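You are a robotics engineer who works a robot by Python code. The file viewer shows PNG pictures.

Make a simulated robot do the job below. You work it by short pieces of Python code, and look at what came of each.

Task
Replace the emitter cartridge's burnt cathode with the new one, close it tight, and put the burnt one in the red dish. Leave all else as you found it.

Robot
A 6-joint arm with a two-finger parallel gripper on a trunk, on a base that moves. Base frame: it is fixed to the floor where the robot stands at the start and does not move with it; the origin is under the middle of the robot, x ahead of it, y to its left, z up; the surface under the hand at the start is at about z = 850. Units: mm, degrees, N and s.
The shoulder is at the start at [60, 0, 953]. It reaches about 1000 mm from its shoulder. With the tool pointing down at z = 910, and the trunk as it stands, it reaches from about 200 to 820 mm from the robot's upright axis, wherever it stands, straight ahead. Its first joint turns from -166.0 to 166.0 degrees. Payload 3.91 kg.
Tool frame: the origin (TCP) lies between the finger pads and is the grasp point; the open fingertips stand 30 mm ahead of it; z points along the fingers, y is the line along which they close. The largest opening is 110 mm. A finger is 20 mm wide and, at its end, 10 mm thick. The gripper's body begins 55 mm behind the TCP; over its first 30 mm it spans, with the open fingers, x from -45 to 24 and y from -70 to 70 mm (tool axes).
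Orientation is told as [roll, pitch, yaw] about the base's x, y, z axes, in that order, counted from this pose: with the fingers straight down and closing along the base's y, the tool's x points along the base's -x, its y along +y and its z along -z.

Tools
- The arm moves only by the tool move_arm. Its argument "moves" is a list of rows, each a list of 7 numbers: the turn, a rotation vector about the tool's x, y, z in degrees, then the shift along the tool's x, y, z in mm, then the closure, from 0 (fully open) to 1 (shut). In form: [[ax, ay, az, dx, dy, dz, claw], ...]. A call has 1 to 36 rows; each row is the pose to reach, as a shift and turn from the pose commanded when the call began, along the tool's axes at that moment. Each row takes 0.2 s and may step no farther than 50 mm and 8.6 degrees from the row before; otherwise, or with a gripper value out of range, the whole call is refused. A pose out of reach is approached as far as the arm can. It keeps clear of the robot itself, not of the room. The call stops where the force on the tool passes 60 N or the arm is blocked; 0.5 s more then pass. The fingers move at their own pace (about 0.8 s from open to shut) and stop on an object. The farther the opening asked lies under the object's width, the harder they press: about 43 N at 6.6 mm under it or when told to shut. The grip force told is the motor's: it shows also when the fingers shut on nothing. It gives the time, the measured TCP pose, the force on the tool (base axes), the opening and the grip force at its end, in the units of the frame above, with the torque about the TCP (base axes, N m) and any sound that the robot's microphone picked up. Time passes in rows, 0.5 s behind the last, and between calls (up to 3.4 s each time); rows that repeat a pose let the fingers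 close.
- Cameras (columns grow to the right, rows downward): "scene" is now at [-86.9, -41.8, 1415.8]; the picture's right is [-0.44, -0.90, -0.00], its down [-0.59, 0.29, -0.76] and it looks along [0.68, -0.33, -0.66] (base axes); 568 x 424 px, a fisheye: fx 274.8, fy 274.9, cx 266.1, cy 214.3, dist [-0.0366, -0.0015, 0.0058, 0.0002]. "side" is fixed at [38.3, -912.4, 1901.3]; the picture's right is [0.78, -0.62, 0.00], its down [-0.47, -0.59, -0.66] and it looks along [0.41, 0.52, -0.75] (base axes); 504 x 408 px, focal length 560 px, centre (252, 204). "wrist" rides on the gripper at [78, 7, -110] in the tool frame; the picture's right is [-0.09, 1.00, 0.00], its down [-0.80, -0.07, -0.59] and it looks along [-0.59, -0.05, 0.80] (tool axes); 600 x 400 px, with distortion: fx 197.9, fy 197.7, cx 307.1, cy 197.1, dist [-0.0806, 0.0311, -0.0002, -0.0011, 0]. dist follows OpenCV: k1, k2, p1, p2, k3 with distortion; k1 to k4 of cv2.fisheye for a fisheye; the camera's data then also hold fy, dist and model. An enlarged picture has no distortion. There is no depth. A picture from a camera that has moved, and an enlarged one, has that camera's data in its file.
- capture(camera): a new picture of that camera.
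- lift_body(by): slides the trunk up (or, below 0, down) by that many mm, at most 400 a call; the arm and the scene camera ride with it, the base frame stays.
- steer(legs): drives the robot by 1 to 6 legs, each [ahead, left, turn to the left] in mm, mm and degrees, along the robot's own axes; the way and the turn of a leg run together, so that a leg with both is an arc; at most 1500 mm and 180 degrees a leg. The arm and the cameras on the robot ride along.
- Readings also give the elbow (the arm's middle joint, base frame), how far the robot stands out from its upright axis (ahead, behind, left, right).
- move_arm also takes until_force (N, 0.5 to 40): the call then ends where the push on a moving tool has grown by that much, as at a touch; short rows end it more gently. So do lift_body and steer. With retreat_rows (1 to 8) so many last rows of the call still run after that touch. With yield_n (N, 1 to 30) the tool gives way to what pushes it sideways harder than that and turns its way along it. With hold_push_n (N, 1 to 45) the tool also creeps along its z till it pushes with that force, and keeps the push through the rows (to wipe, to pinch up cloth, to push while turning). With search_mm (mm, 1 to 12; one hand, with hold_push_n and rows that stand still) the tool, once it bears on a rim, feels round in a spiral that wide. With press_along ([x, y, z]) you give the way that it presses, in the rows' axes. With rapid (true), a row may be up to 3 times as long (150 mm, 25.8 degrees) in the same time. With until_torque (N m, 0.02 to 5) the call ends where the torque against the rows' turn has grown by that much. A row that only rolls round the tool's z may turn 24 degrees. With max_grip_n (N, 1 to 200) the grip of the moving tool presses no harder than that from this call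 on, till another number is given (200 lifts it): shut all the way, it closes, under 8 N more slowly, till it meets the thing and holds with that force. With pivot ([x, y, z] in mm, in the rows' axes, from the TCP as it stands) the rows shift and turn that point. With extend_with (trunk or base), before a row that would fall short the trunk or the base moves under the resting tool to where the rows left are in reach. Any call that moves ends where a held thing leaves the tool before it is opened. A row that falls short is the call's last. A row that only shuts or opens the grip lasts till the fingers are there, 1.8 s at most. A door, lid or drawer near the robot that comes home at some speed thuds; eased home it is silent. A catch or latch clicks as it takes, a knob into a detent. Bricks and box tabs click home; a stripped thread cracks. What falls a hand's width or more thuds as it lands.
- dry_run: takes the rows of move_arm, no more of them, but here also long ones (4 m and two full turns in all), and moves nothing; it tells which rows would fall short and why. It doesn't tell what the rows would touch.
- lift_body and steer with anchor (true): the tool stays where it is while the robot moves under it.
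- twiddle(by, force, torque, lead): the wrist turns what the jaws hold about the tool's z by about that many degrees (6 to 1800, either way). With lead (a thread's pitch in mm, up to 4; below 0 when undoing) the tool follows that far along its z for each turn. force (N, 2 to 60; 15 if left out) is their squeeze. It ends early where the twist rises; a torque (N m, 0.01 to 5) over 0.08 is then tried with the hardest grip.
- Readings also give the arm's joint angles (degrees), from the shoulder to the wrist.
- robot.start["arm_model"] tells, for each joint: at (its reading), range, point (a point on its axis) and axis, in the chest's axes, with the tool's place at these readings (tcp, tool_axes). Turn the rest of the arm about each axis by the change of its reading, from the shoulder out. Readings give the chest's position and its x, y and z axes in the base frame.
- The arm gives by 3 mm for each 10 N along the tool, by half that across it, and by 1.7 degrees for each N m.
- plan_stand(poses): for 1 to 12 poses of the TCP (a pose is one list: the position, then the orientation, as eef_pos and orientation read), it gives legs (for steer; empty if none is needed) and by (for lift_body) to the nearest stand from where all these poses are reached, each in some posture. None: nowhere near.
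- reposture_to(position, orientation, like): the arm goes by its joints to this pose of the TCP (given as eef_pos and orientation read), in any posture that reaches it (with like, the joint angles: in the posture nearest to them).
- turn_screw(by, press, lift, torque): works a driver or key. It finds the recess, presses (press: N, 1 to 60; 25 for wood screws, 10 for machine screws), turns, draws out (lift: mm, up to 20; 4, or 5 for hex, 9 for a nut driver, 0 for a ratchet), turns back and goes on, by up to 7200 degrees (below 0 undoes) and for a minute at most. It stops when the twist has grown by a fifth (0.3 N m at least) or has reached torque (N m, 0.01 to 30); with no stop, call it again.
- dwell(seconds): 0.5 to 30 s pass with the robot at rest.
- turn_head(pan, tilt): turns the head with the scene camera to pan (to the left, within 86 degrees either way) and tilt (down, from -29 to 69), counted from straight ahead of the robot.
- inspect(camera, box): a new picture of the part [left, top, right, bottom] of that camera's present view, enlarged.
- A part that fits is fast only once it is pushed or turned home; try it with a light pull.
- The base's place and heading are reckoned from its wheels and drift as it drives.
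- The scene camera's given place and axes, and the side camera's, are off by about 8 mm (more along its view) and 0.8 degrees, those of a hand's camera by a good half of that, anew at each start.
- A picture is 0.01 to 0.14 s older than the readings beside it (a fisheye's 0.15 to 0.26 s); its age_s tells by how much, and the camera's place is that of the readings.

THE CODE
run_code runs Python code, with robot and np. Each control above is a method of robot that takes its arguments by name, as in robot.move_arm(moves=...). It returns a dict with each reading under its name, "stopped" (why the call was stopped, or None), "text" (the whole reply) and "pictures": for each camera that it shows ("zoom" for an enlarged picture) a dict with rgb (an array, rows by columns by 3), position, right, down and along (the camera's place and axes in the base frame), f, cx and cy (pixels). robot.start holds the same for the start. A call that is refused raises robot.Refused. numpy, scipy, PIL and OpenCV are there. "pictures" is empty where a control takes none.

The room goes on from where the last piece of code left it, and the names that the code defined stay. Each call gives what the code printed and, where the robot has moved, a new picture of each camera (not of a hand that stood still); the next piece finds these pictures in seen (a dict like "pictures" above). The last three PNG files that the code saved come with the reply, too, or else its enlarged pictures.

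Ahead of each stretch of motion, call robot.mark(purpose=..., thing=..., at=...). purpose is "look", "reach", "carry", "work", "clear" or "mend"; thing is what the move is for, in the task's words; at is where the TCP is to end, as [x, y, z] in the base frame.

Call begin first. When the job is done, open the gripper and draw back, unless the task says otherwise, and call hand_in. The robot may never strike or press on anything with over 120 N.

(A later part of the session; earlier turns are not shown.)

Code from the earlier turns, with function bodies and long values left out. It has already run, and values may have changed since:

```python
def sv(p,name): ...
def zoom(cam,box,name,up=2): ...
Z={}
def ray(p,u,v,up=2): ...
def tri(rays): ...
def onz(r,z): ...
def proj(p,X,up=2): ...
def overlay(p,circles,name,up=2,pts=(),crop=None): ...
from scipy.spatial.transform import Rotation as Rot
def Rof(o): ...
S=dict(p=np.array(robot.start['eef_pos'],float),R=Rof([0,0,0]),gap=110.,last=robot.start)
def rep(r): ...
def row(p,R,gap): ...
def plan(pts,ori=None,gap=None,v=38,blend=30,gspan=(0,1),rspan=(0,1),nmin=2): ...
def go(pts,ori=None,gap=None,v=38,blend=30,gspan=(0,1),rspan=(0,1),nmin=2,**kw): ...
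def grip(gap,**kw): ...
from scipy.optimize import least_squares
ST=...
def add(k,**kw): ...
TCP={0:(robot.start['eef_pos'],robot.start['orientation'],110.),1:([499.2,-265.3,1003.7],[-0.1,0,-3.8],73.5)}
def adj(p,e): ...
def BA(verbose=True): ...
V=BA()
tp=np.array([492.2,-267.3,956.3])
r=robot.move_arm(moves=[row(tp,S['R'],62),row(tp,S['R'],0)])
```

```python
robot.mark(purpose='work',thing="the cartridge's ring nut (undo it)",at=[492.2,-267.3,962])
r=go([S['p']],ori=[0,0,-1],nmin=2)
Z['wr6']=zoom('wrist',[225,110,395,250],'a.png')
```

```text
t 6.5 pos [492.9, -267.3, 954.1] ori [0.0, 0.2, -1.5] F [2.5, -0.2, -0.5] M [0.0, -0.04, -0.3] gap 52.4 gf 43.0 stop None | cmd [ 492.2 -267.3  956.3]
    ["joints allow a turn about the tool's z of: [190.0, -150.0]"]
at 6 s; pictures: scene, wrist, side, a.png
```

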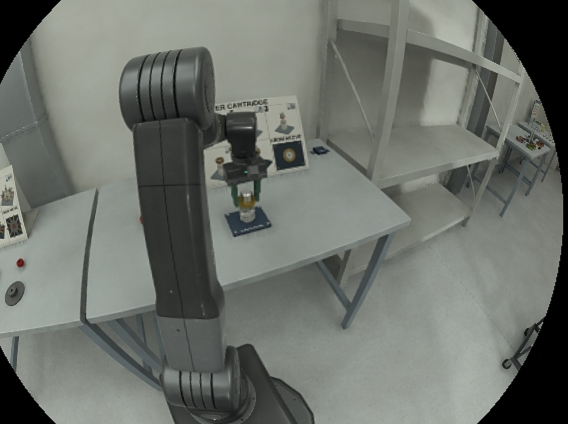

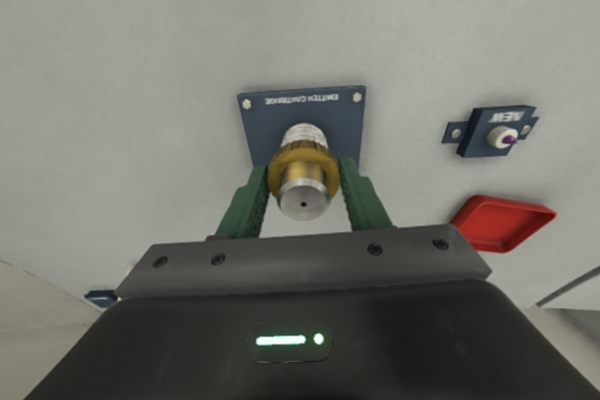

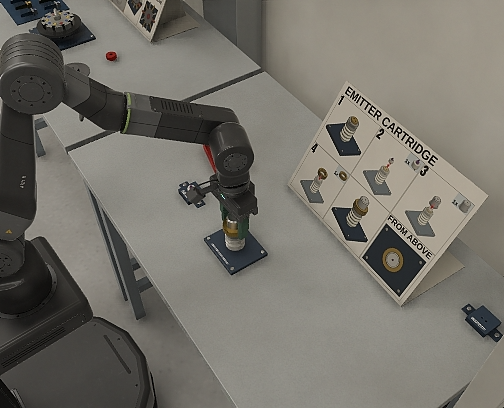

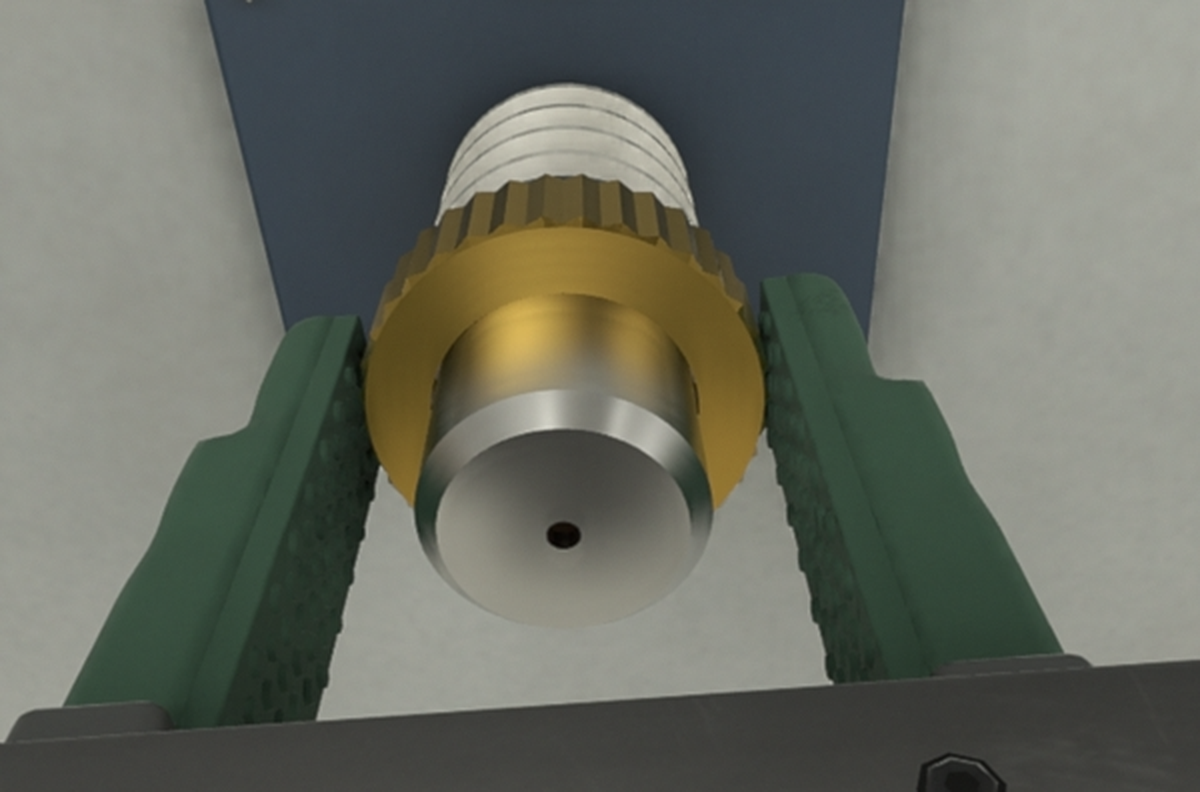

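```python
r=robot.twiddle(by=-1440,force=30,torque=0.8,lead=-1.5); print(r['text'])
Z['wr7']=zoom('wrist',[225,110,395,250],'a.png')
Z['sd7']=zoom('side',[195,195,275,275],'b.png')
Z['sc7']=zoom('scene',[210,165,290,245],'c.png')
```

```text
time_s: 67.9
eef_pos: [493.6, -267.9, 960.2]
orientation: [0.3, 0.5, 23.6]
wrist_force: [0.0, -0.2, 0.5]
mean force: [-0.01, 0.84, -0.83]
moment: [-0.04, -0.04, 0.03]
finger_gap: 66.6
gripper_force: 0.3
joint angles: [24.3, 32.4, 0.0, 78.8, -0.1, 69.2, -47.7]
elbow: [231.5, -77.8, 1344.3]
trunk travel left (down, up): [-368.0, 172.0]
robot x, y, heading: [-1.4, -1.2, 0.1]
stands out: [574.0, 280.0, 280.0, 329.0]
chest position: [0.6, 0.2, 952.5]
chest axes: [[1.0, -0.0001, -0.001], [0.0001, 1.0, 0.0008], [0.001, -0.0008, 1.0]]
head pan, tilt: [-26.2, 40.9]
fingers rolled: -1285.0
strokes: 10
at 68 s; pictures: scene, wrist, side, a.png, b.png, c.png
```

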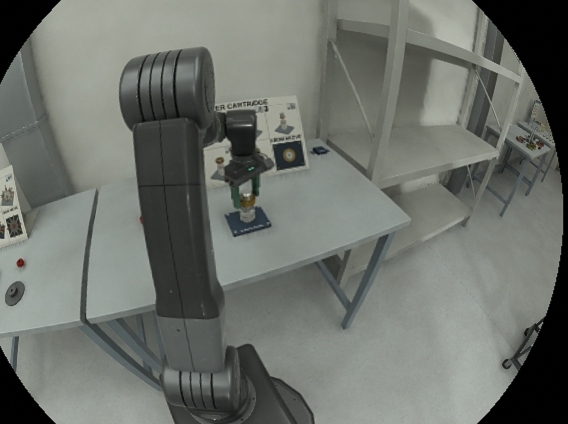

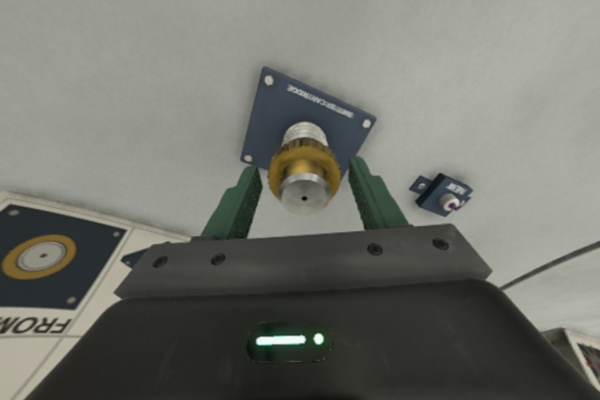

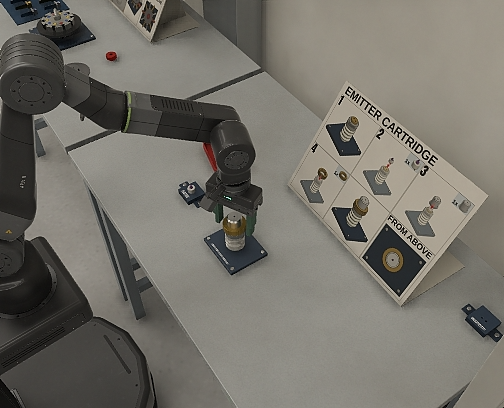

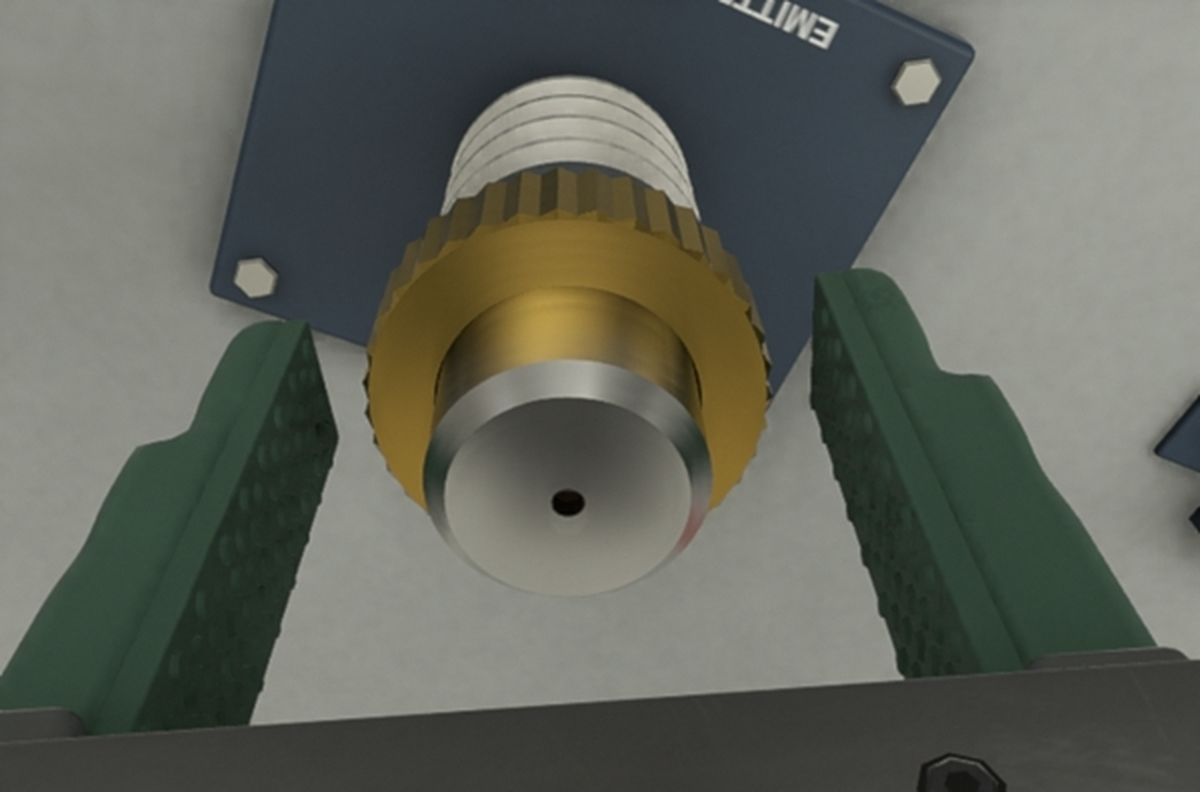

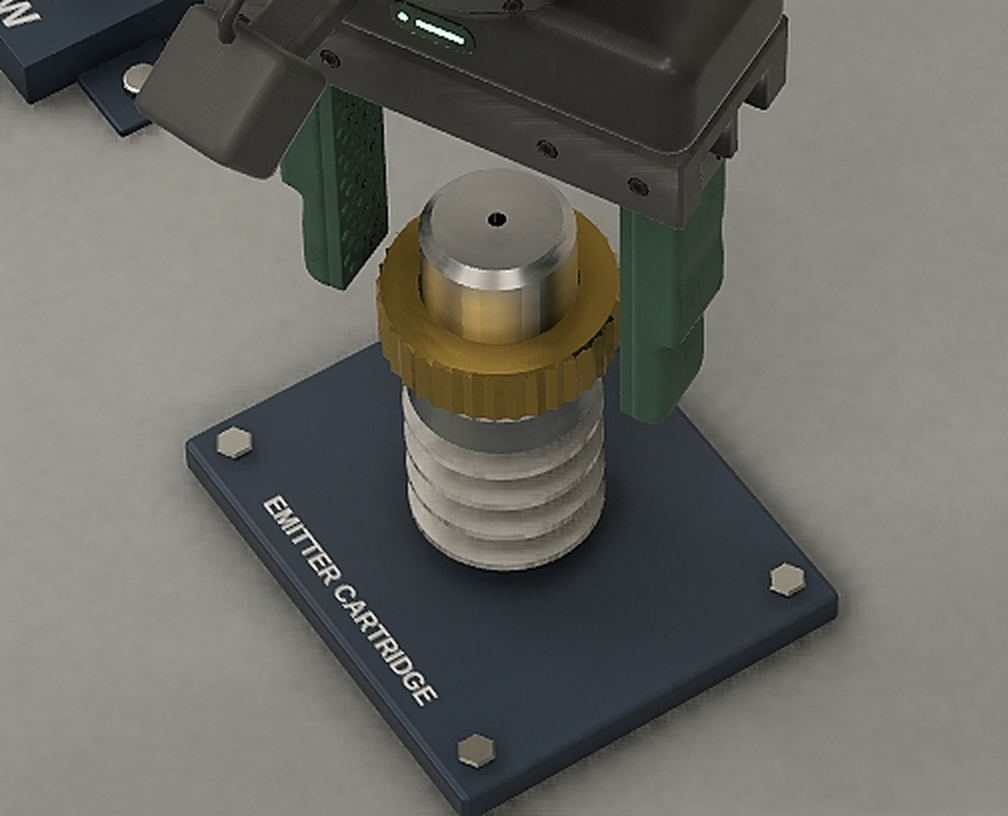

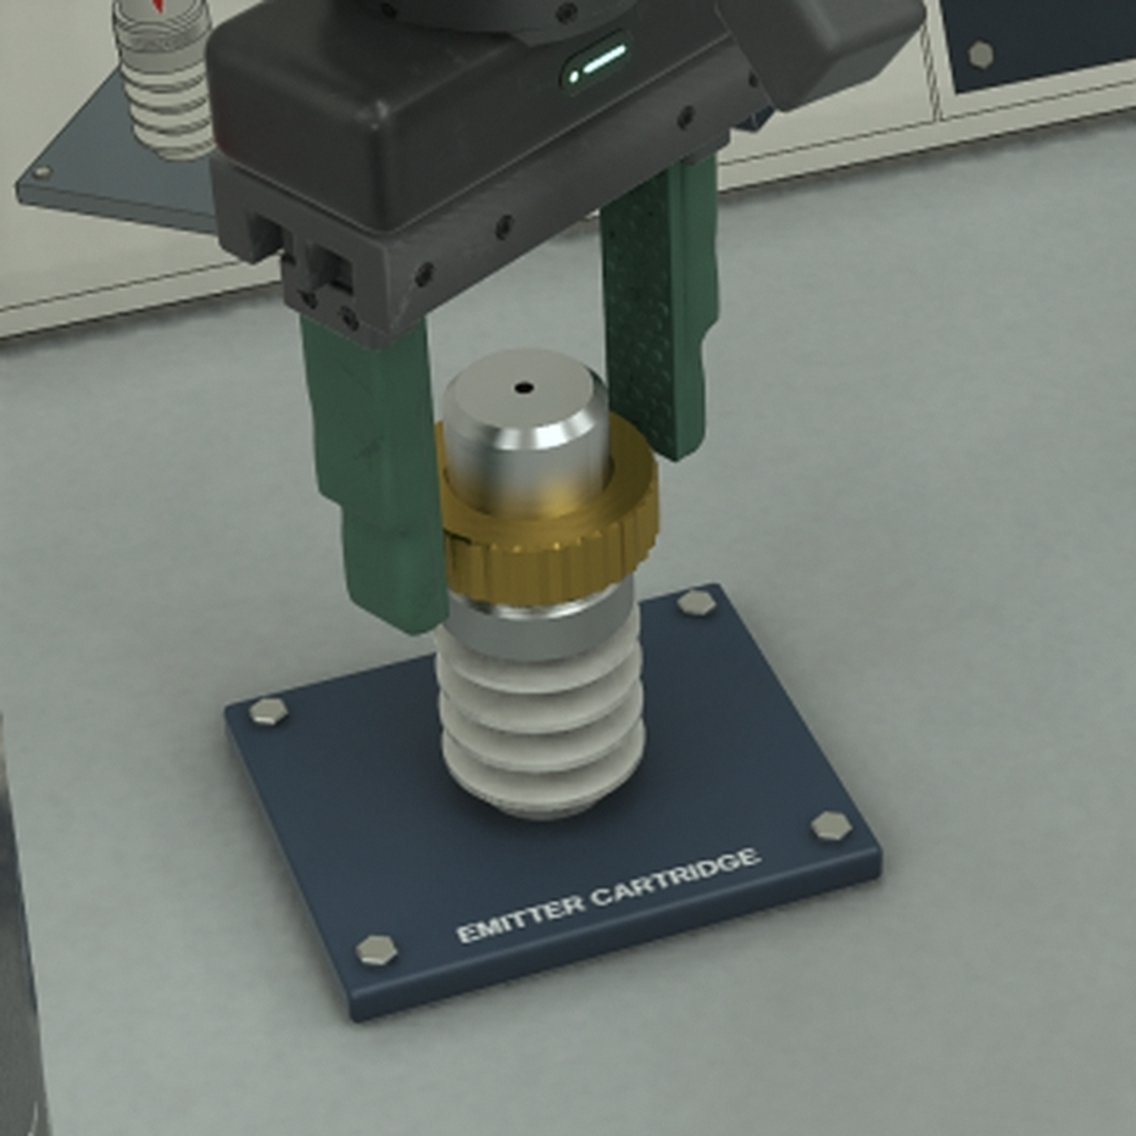

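```python
print(r['stopped'])
r=robot.twiddle(by=-900,force=30,lead=-1.5); print(r['text'],r['stopped'])
Z['wr8']=zoom('wrist',[225,110,395,250],'a.png')
Z['sd8']=zoom('side',[195,195,275,275],'b.png')
Z['sc8']=zoom('scene',[210,165,290,245],'c.png')
```

```text
None
time_s: 117.4
eef_pos: [493.9, -267.2, 968.1]
orientation: [0.9, 0.2, 24.3]
wrist_force: [-1.0, 0.9, -0.5]
moment: [0.0, 0.0, -0.02]
finger_gap: 51.7
gripper_force: 25.9
joint angles: [24.5, 32.0, 0.0, 77.9, 0.6, 70.8, -49.0]
elbow: [229.4, -77.5, 1342.1]
trunk travel left (down, up): [-368.0, 172.0]
robot x, y, heading: [-1.4, -1.2, 0.1]
stands out: [574.0, 280.0, 280.0, 330.0]
chest position: [0.7, 0.2, 952.5]
chest axes: [[1.0, 0.0, -0.001], [0.0, 1.0, 0.0008], [0.001, -0.0008, 1.0]]
head pan, tilt: [-26.2, 40.9]
fingers rolled: -900.0
strokes: 7
stopped: it has come off its thread and is still held it has come off its thread and is still held
at 117 s; pictures: scene, wrist, side, a.png, b.png, c.png
```

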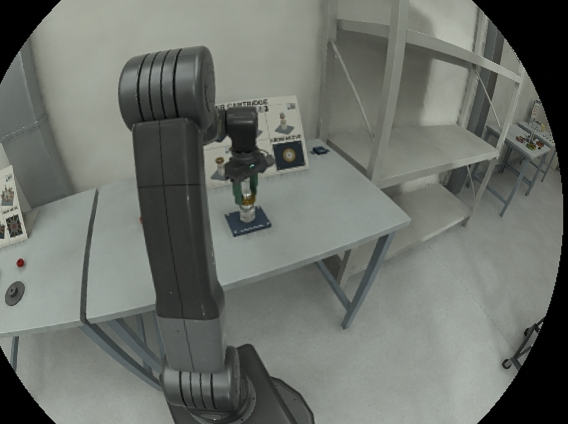

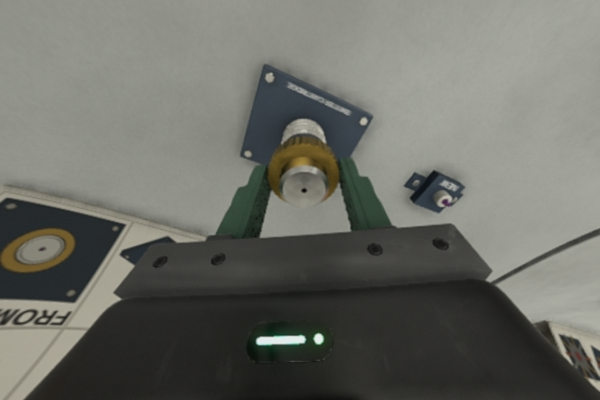

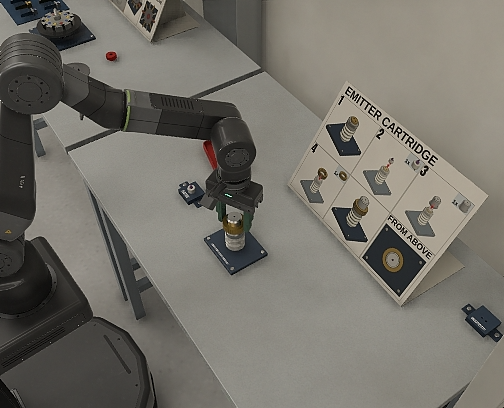

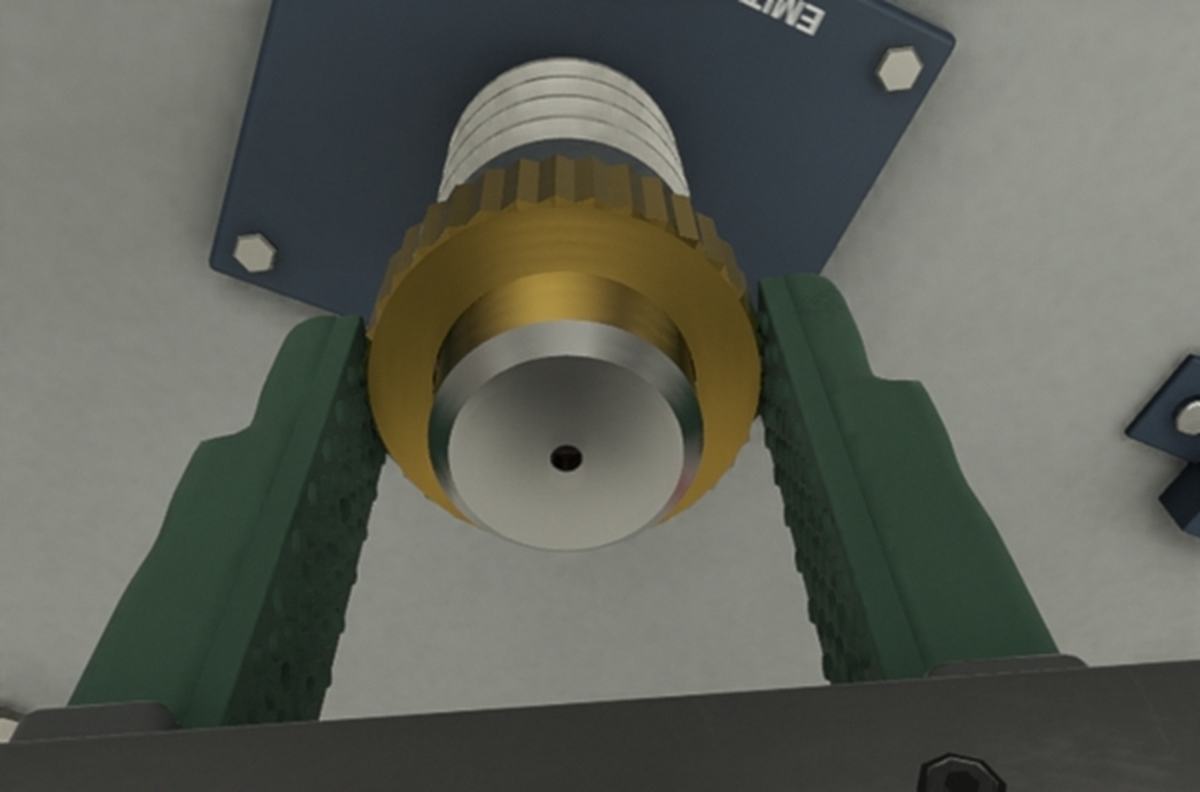

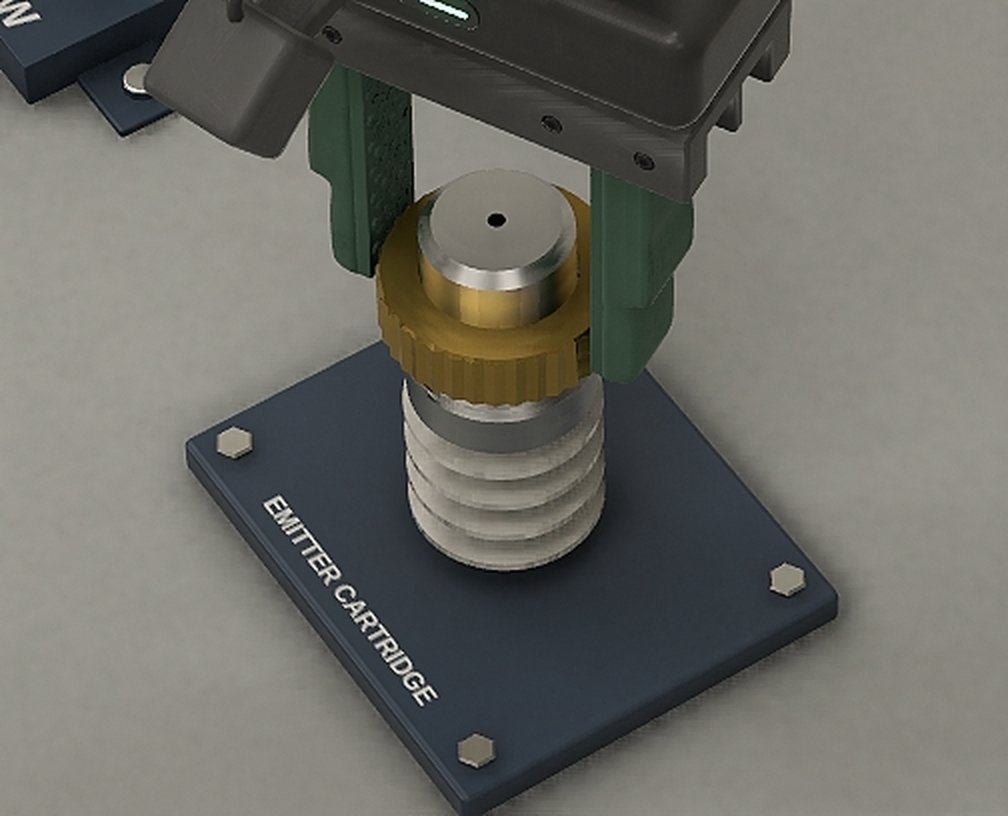

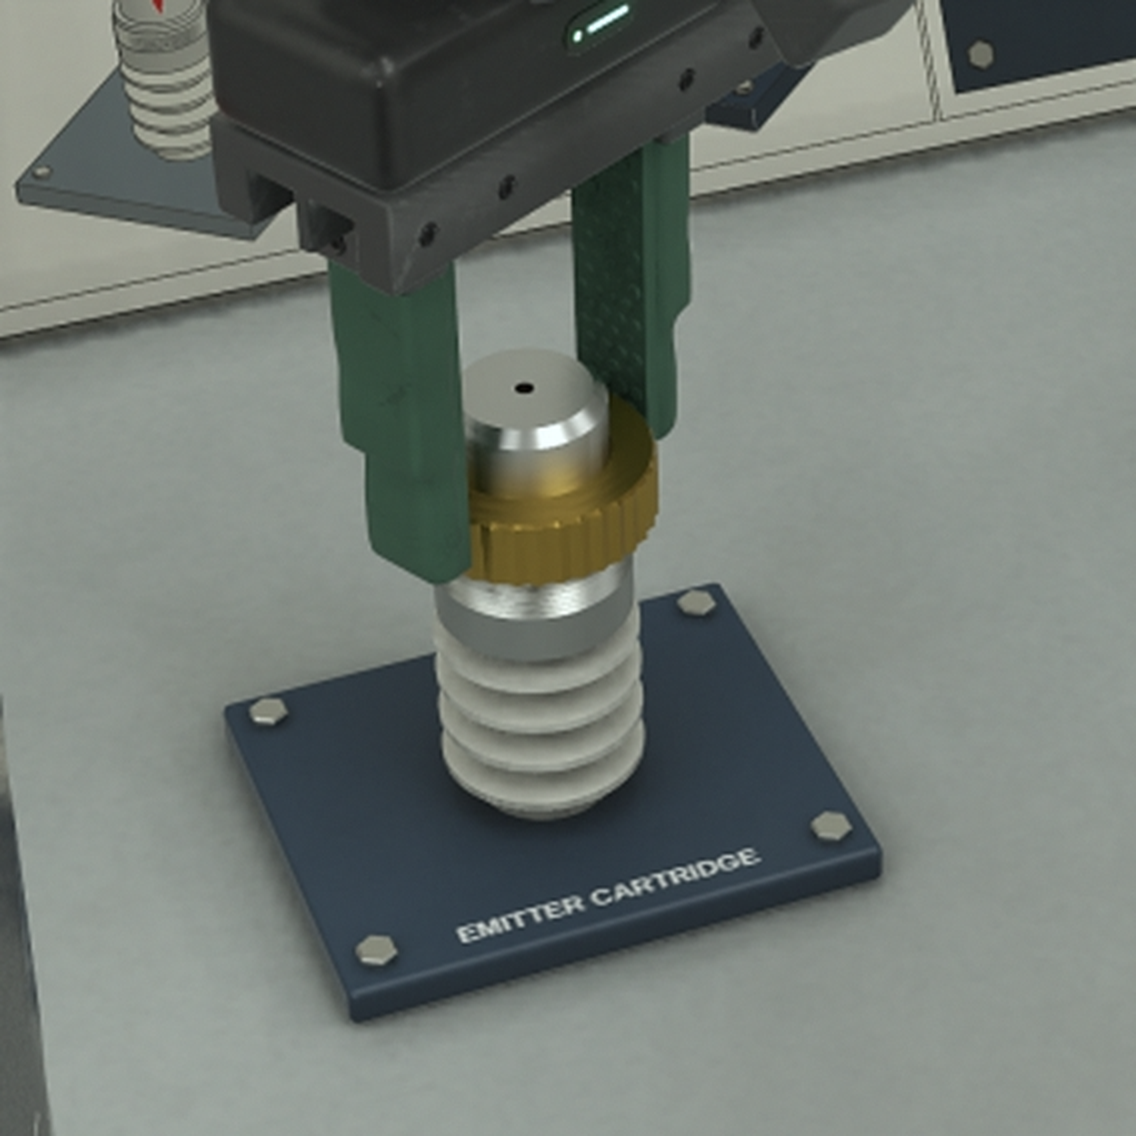

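```python
R8=r
# wrist camera in the tool frame, from the fit
def camtool(k,t):
    q=adj(Z[k],V['m','wrist']+V['s',ST[k]]); e=V['t',t]; p=np.array(TCP[t][0])+e[:3]; R=Rof(np.array(TCP[t][1])+e[3:6])
    return R.T@(q['position']-p), R.T@np.array([q['right'],q['down'],q['along']]).T
for k,t in(('wr',0),('wr3',1),('wr4',2)):
    a,b=camtool(k,t); print(a,Rot.from_matrix(b).as_rotvec(degrees=True))
CT=np.mean([camtool(k,t)[0] for k,t in(('wr3',1),('wr4',2))],0); CR=Rot.from_matrix([camtool(k,t)[1] for k,t in(('wr3',1),('wr4',2))]).mean().as_matrix()
def wcam(z,p,R):
    q=dict(z); q['position']=np.array(p)+R@CT; q['right'],q['down'],q['along']=(R@CR).T; return q
c=V['cart'];h=V['hold']; rz=lambda a:Rot.from_euler('z',a,degrees=True).as_matrix()
LM={n:c[:3]+rz(c[3])@[sx*c[4],sy*c[5],0] for n,(sx,sy) in {'A':(-1,1),'B':(-1,-1),'C':(1,-1),'D':(1,1)}.items()}
LM['hole']=np.array([c[0],c[1],c[6]])
for n,(sx,sy) in {'h1':(-1,-1),'h2':(-1,1),'h3':(1,1),'h4':(1,-1)}.items(): LM[n]=h[:3]+rz(h[3])@[sx*h[4],sy*h[5],0]
LM['s1']=h[:3]+rz(h[3])@[0,-h[6],h[7]-h[2]];LM['s2']=h[:3]+rz(h[3])@[0,h[6],h[7]-h[2]];LM['tip']=V['p','tip']
def locate(z,r,**ob):
    p0=np.array(r['eef_pos'],float);o0=np.array(r['orientation'],float)
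    def res(x):
        q=wcam(z,p0+x[:3],Rof(o0+x[3:]))
        return np.concatenate([proj(q,LM[n])-uv for n,uv in ob.items()]+[x[:3]/1.2,x[3:]/0.1])
    so=least_squares(res,np.zeros(6)); print('located',p0+so.x[:3],o0+so.x[3:],'res',so.fun[:-6]); return p0+so.x[:3],o0+so.x[3:]
p8,o8=locate(Z['wr8'],R8,A=(899.5,69),C=(254.5,253),hole=(566,458.5))
def fixcam(z,cam): return adj(z,V['m',cam]+V['s',(cam,1 if cam=='scene' else 0)])
dq=fixcam(Z['dish'],'side')
for uv in [(200,225),(615,118),(820,505),(380,625)]: print(onz(ray(dq,*uv),872))
print(onz(ray(dq,420,682),851.5),onz(ray(dq,412,618),871.5))
# card's front foot
sq=fixcam(robot.start['pictures']['side'],'side')
for uv in [(289,183),(399,305),(240,405),(70,150)]: print(onz(ray(sq,*uv,up=1),851.5))
```

```text
[  72.66    8.43 -101.63] [-27.56 -29.75  91.86]
[  73.75    8.22 -102.37] [-27.71 -29.73  91.86]
[  73.95    8.4  -102.31] [-27.71 -29.86  91.82]
located [ 493.51 -267.15  969.22] [ 0.81  0.22 24.29] res [-0.2  -0.05 -0.7  -0.03  0.55  0.08]
[627.38  57.6  872.  ]
[710.32  32.21 872.  ]
[675.14 -79.81 872.  ]
[590.89 -54.07 872.  ]
[598.96 -53.99 851.5 ] [596.94 -55.87 871.5 ]
[ 722.94 -187.28  851.5 ]
[ 674.67 -602.66  851.5 ]
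[ 278.95 -565.14  851.5 ]
[339.38 270.39 851.5 ]
at 117 s; pictures: none, as the robot has not moved
```

```python
S['p']=p8.copy(); S['R']=Rof(o8); S['gap']=0
robot.mark(purpose='carry',thing="the cartridge's ring nut",at=[410,-385,886.5])
r=go([p8+[0,0,44]],v=10)
Z['wr9']=zoom('wrist',[225,80,395,250],'a.png')
Z['sc9']=zoom('scene',[210,165,290,245],'c.png')
```

```text
t 119.3 pos [493.1, -266.9, 1012.1] ori [1.0, 0.2, 24.3] F [-0.3, 0.4, -1.1] M [0.04, 0.0, -0.01] gap 51.6 gf 42.3 stop None | cmd [ 493.51 -267.15 1013.22]
    ["joints allow a turn about the tool's z of: [220.0, -120.0]"]
at 119 s; pictures: scene, wrist, side, a.png, c.png
```

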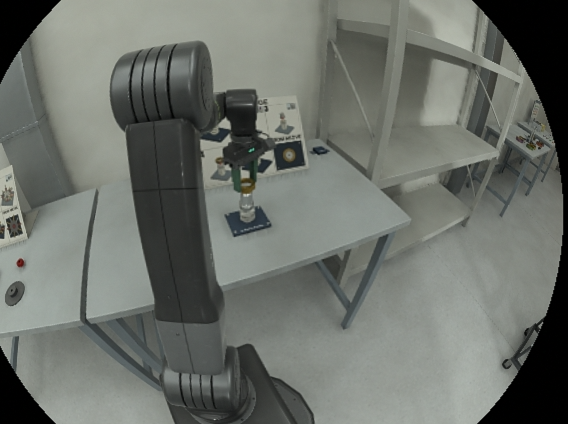

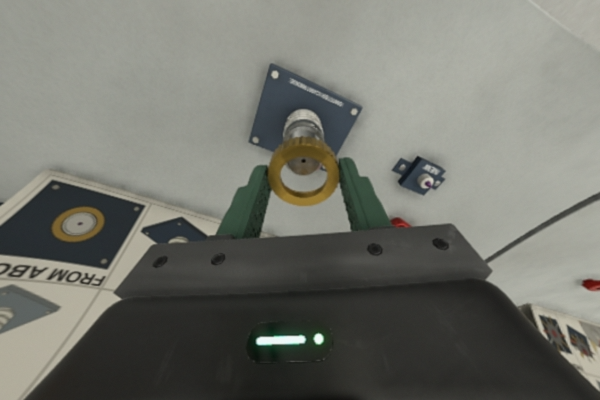

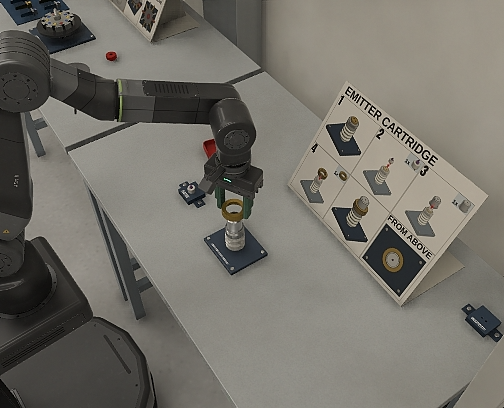

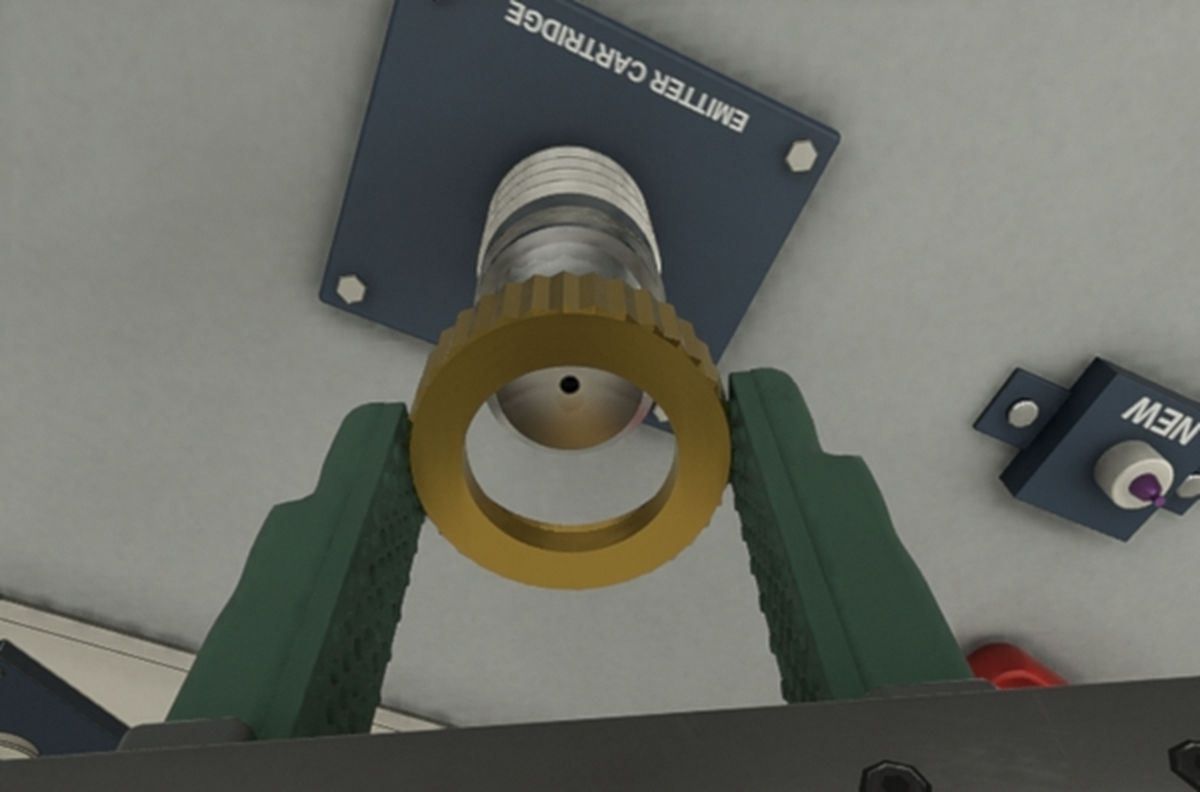

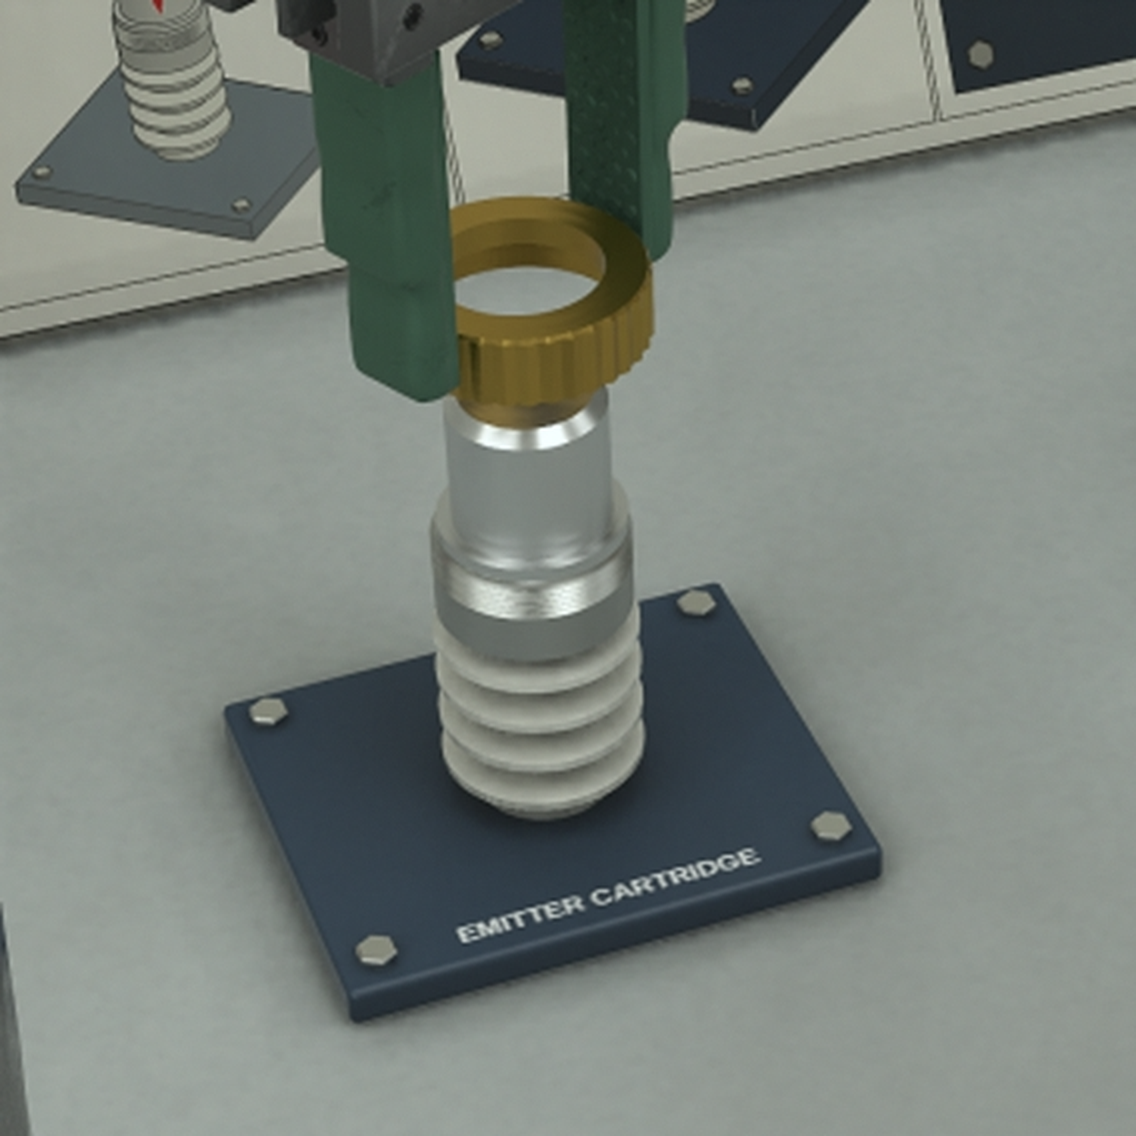

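```python
p9,o9=locate(Z['wr9'],S['last'],A=(801.5,156),C=(351,289),hole=(569.5,385),s1=(1023,413))
S['R']=Rof([0.9,0.2,24.3])
r=go([[410,-385,1013],[410,-385,893]],ori=[0,0,-4],blend=75,rspan=(0,.8))
r=go([[410,-385,882]],v=2.0,until_force=3)
Z['wr10']=zoom('wrist',[225,110,395,250],'a.png')
```

```text
located [ 493.44 -267.29 1013.83] [ 0.95  0.19 24.25] res [-0.72 -0.56 -0.76 -0.3   0.8   0.17  0.22  1.  ]
t 121.4 pos [410.2, -385.0, 891.5] ori [0.2, -0.3, -3.8] F [0.1, 0.8, -2.0] M [-0.01, -0.03, 0.03] gap 51.6 gf 42.5 stop None | cmd [ 410. -385.  893.]
    ["joints allow a turn about the tool's z of: [210.0, -130.0]"]
t 123.3 pos [411.1, -386.6, 883.9] ori [0.2, -0.3, -3.8] F [0.1, 0.1, -0.6] M [0.0, -0.03, 0.04] gap 51.6 gf 42.6 stop stopped in row 7: the force on the tool changed by as much as was asked; the commanded pose now lies on the row's line, as far along as the tool got | cmd [ 411.1 -386.6  883.9]
    ["joints allow a turn about the tool's z of: [210.0, -130.0]", "stopped in row 7: the force on the tool changed by as much as was asked; the commanded pose now lies on the row's line, as far along as the tool got"]
at 123 s; pictures: scene, wrist, side, a.png
```

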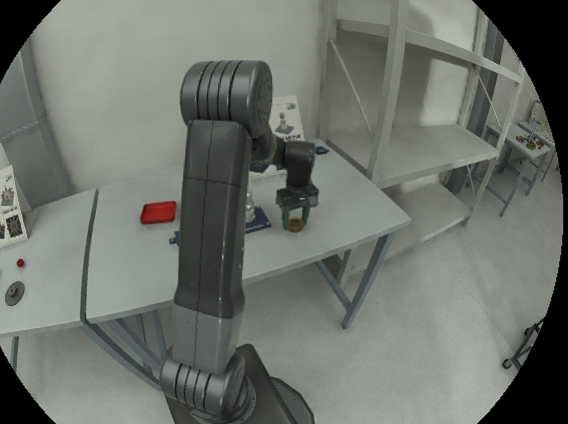

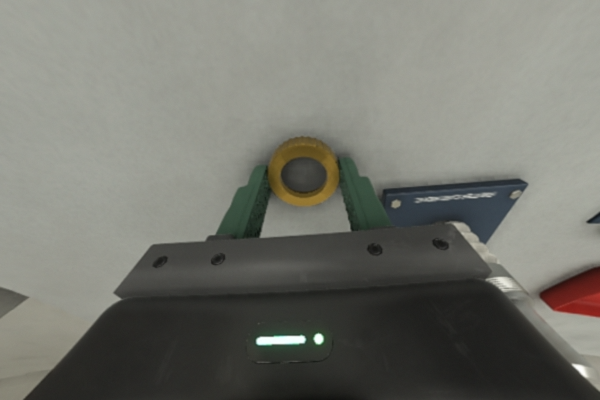

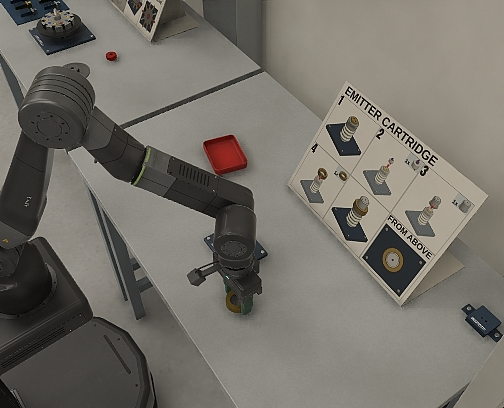

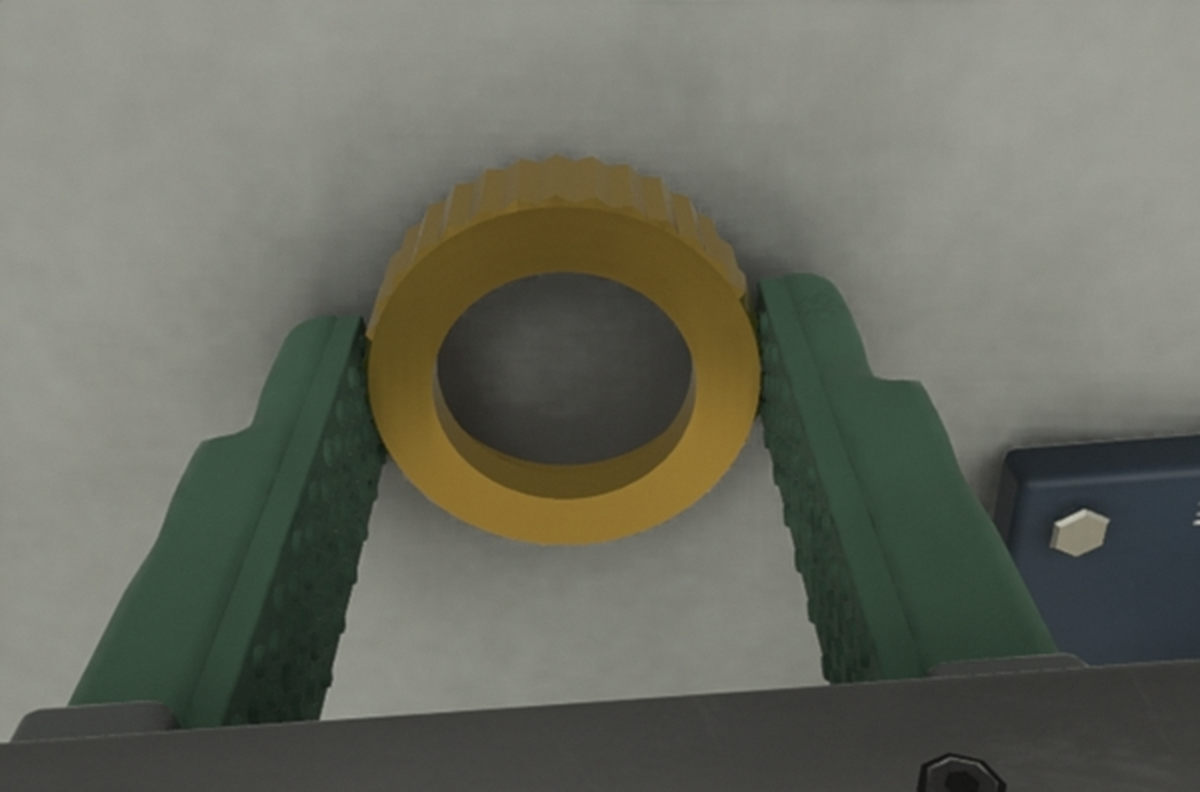

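```python
def go(pts,ori=None,gap=None,v=38,blend=30,gspan=(0,1),rspan=(0,1),nmin=2,pre=(),**kw):
    rows,p,R,g=plan(pts,ori,gap,v,blend,gspan,rspan,nmin)
    r=robot.move_arm(moves=list(pre)+rows,**kw)
    S['gap']=g
    if r['stopped']:
        m=np.array(r['eef_pos'],float)
        if len(pts)==1 and "row's line" in r['stopped']:
            d=p-S['p']; d/=np.linalg.norm(d); S['p']=S['p']+d*((m-S['p'])@d)
        else: S['p']=m
        S['R']=R if ori is None else Rof(r['orientation'])
    else: S['p']=p; S['R']=R
    rep(r); return r
p10,o10=locate(Z['wr10'],S['last'],B=(1079,534))
S['p']=np.array([410,-385,884.7]); RINGP=S['p'].copy()
robot.mark(purpose='clear',thing="the cartridge's ring nut",at=[410,-385,930])
grip(66)
robot.mark(purpose='reach',thing="the cartridge's cap",at=[492.3,-267.2,974])
r=go([[410,-385,1022],[492.3,-267.2,1022],[492.3,-267.2,974]],gap=56,blend=45,gspan=(.2,.7))
Z['wr11']=zoom('wrist',[215,70,395,230],'a.png')
Z['sc11']=zoom('scene',[210,165,290,245],'c.png')
```

```text
located [ 411.52 -385.23  884.91] [ 0.21 -0.3  -3.8 ] res [0.15 0.08]
t 124.3 pos [410.7, -386.4, 884.1] ori [0.2, -0.3, -3.8] F [0.4, -0.3, 0.4] M [0.0, -0.02, 0.01] gap 65.3 gf 0.1 stop None | cmd [ 410.  -385.   884.7]
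    ['mean force: [0.13, 0.01, -0.41]', "joints allow a turn about the tool's z of: [210.0, -130.0]"]
t 126.7 pos [492.0, -267.4, 972.5] ori [0.2, -0.2, -3.9] F [0.2, -0.5, 0.2] M [0.01, -0.02, -0.03] gap 55.8 gf 0.1 stop None | cmd [ 492.3 -267.2  974. ]
    ["joints allow a turn about the tool's z of: [190.0, -150.0]"]
at 127 s; pictures: scene, wrist, side, a.png, c.png
```

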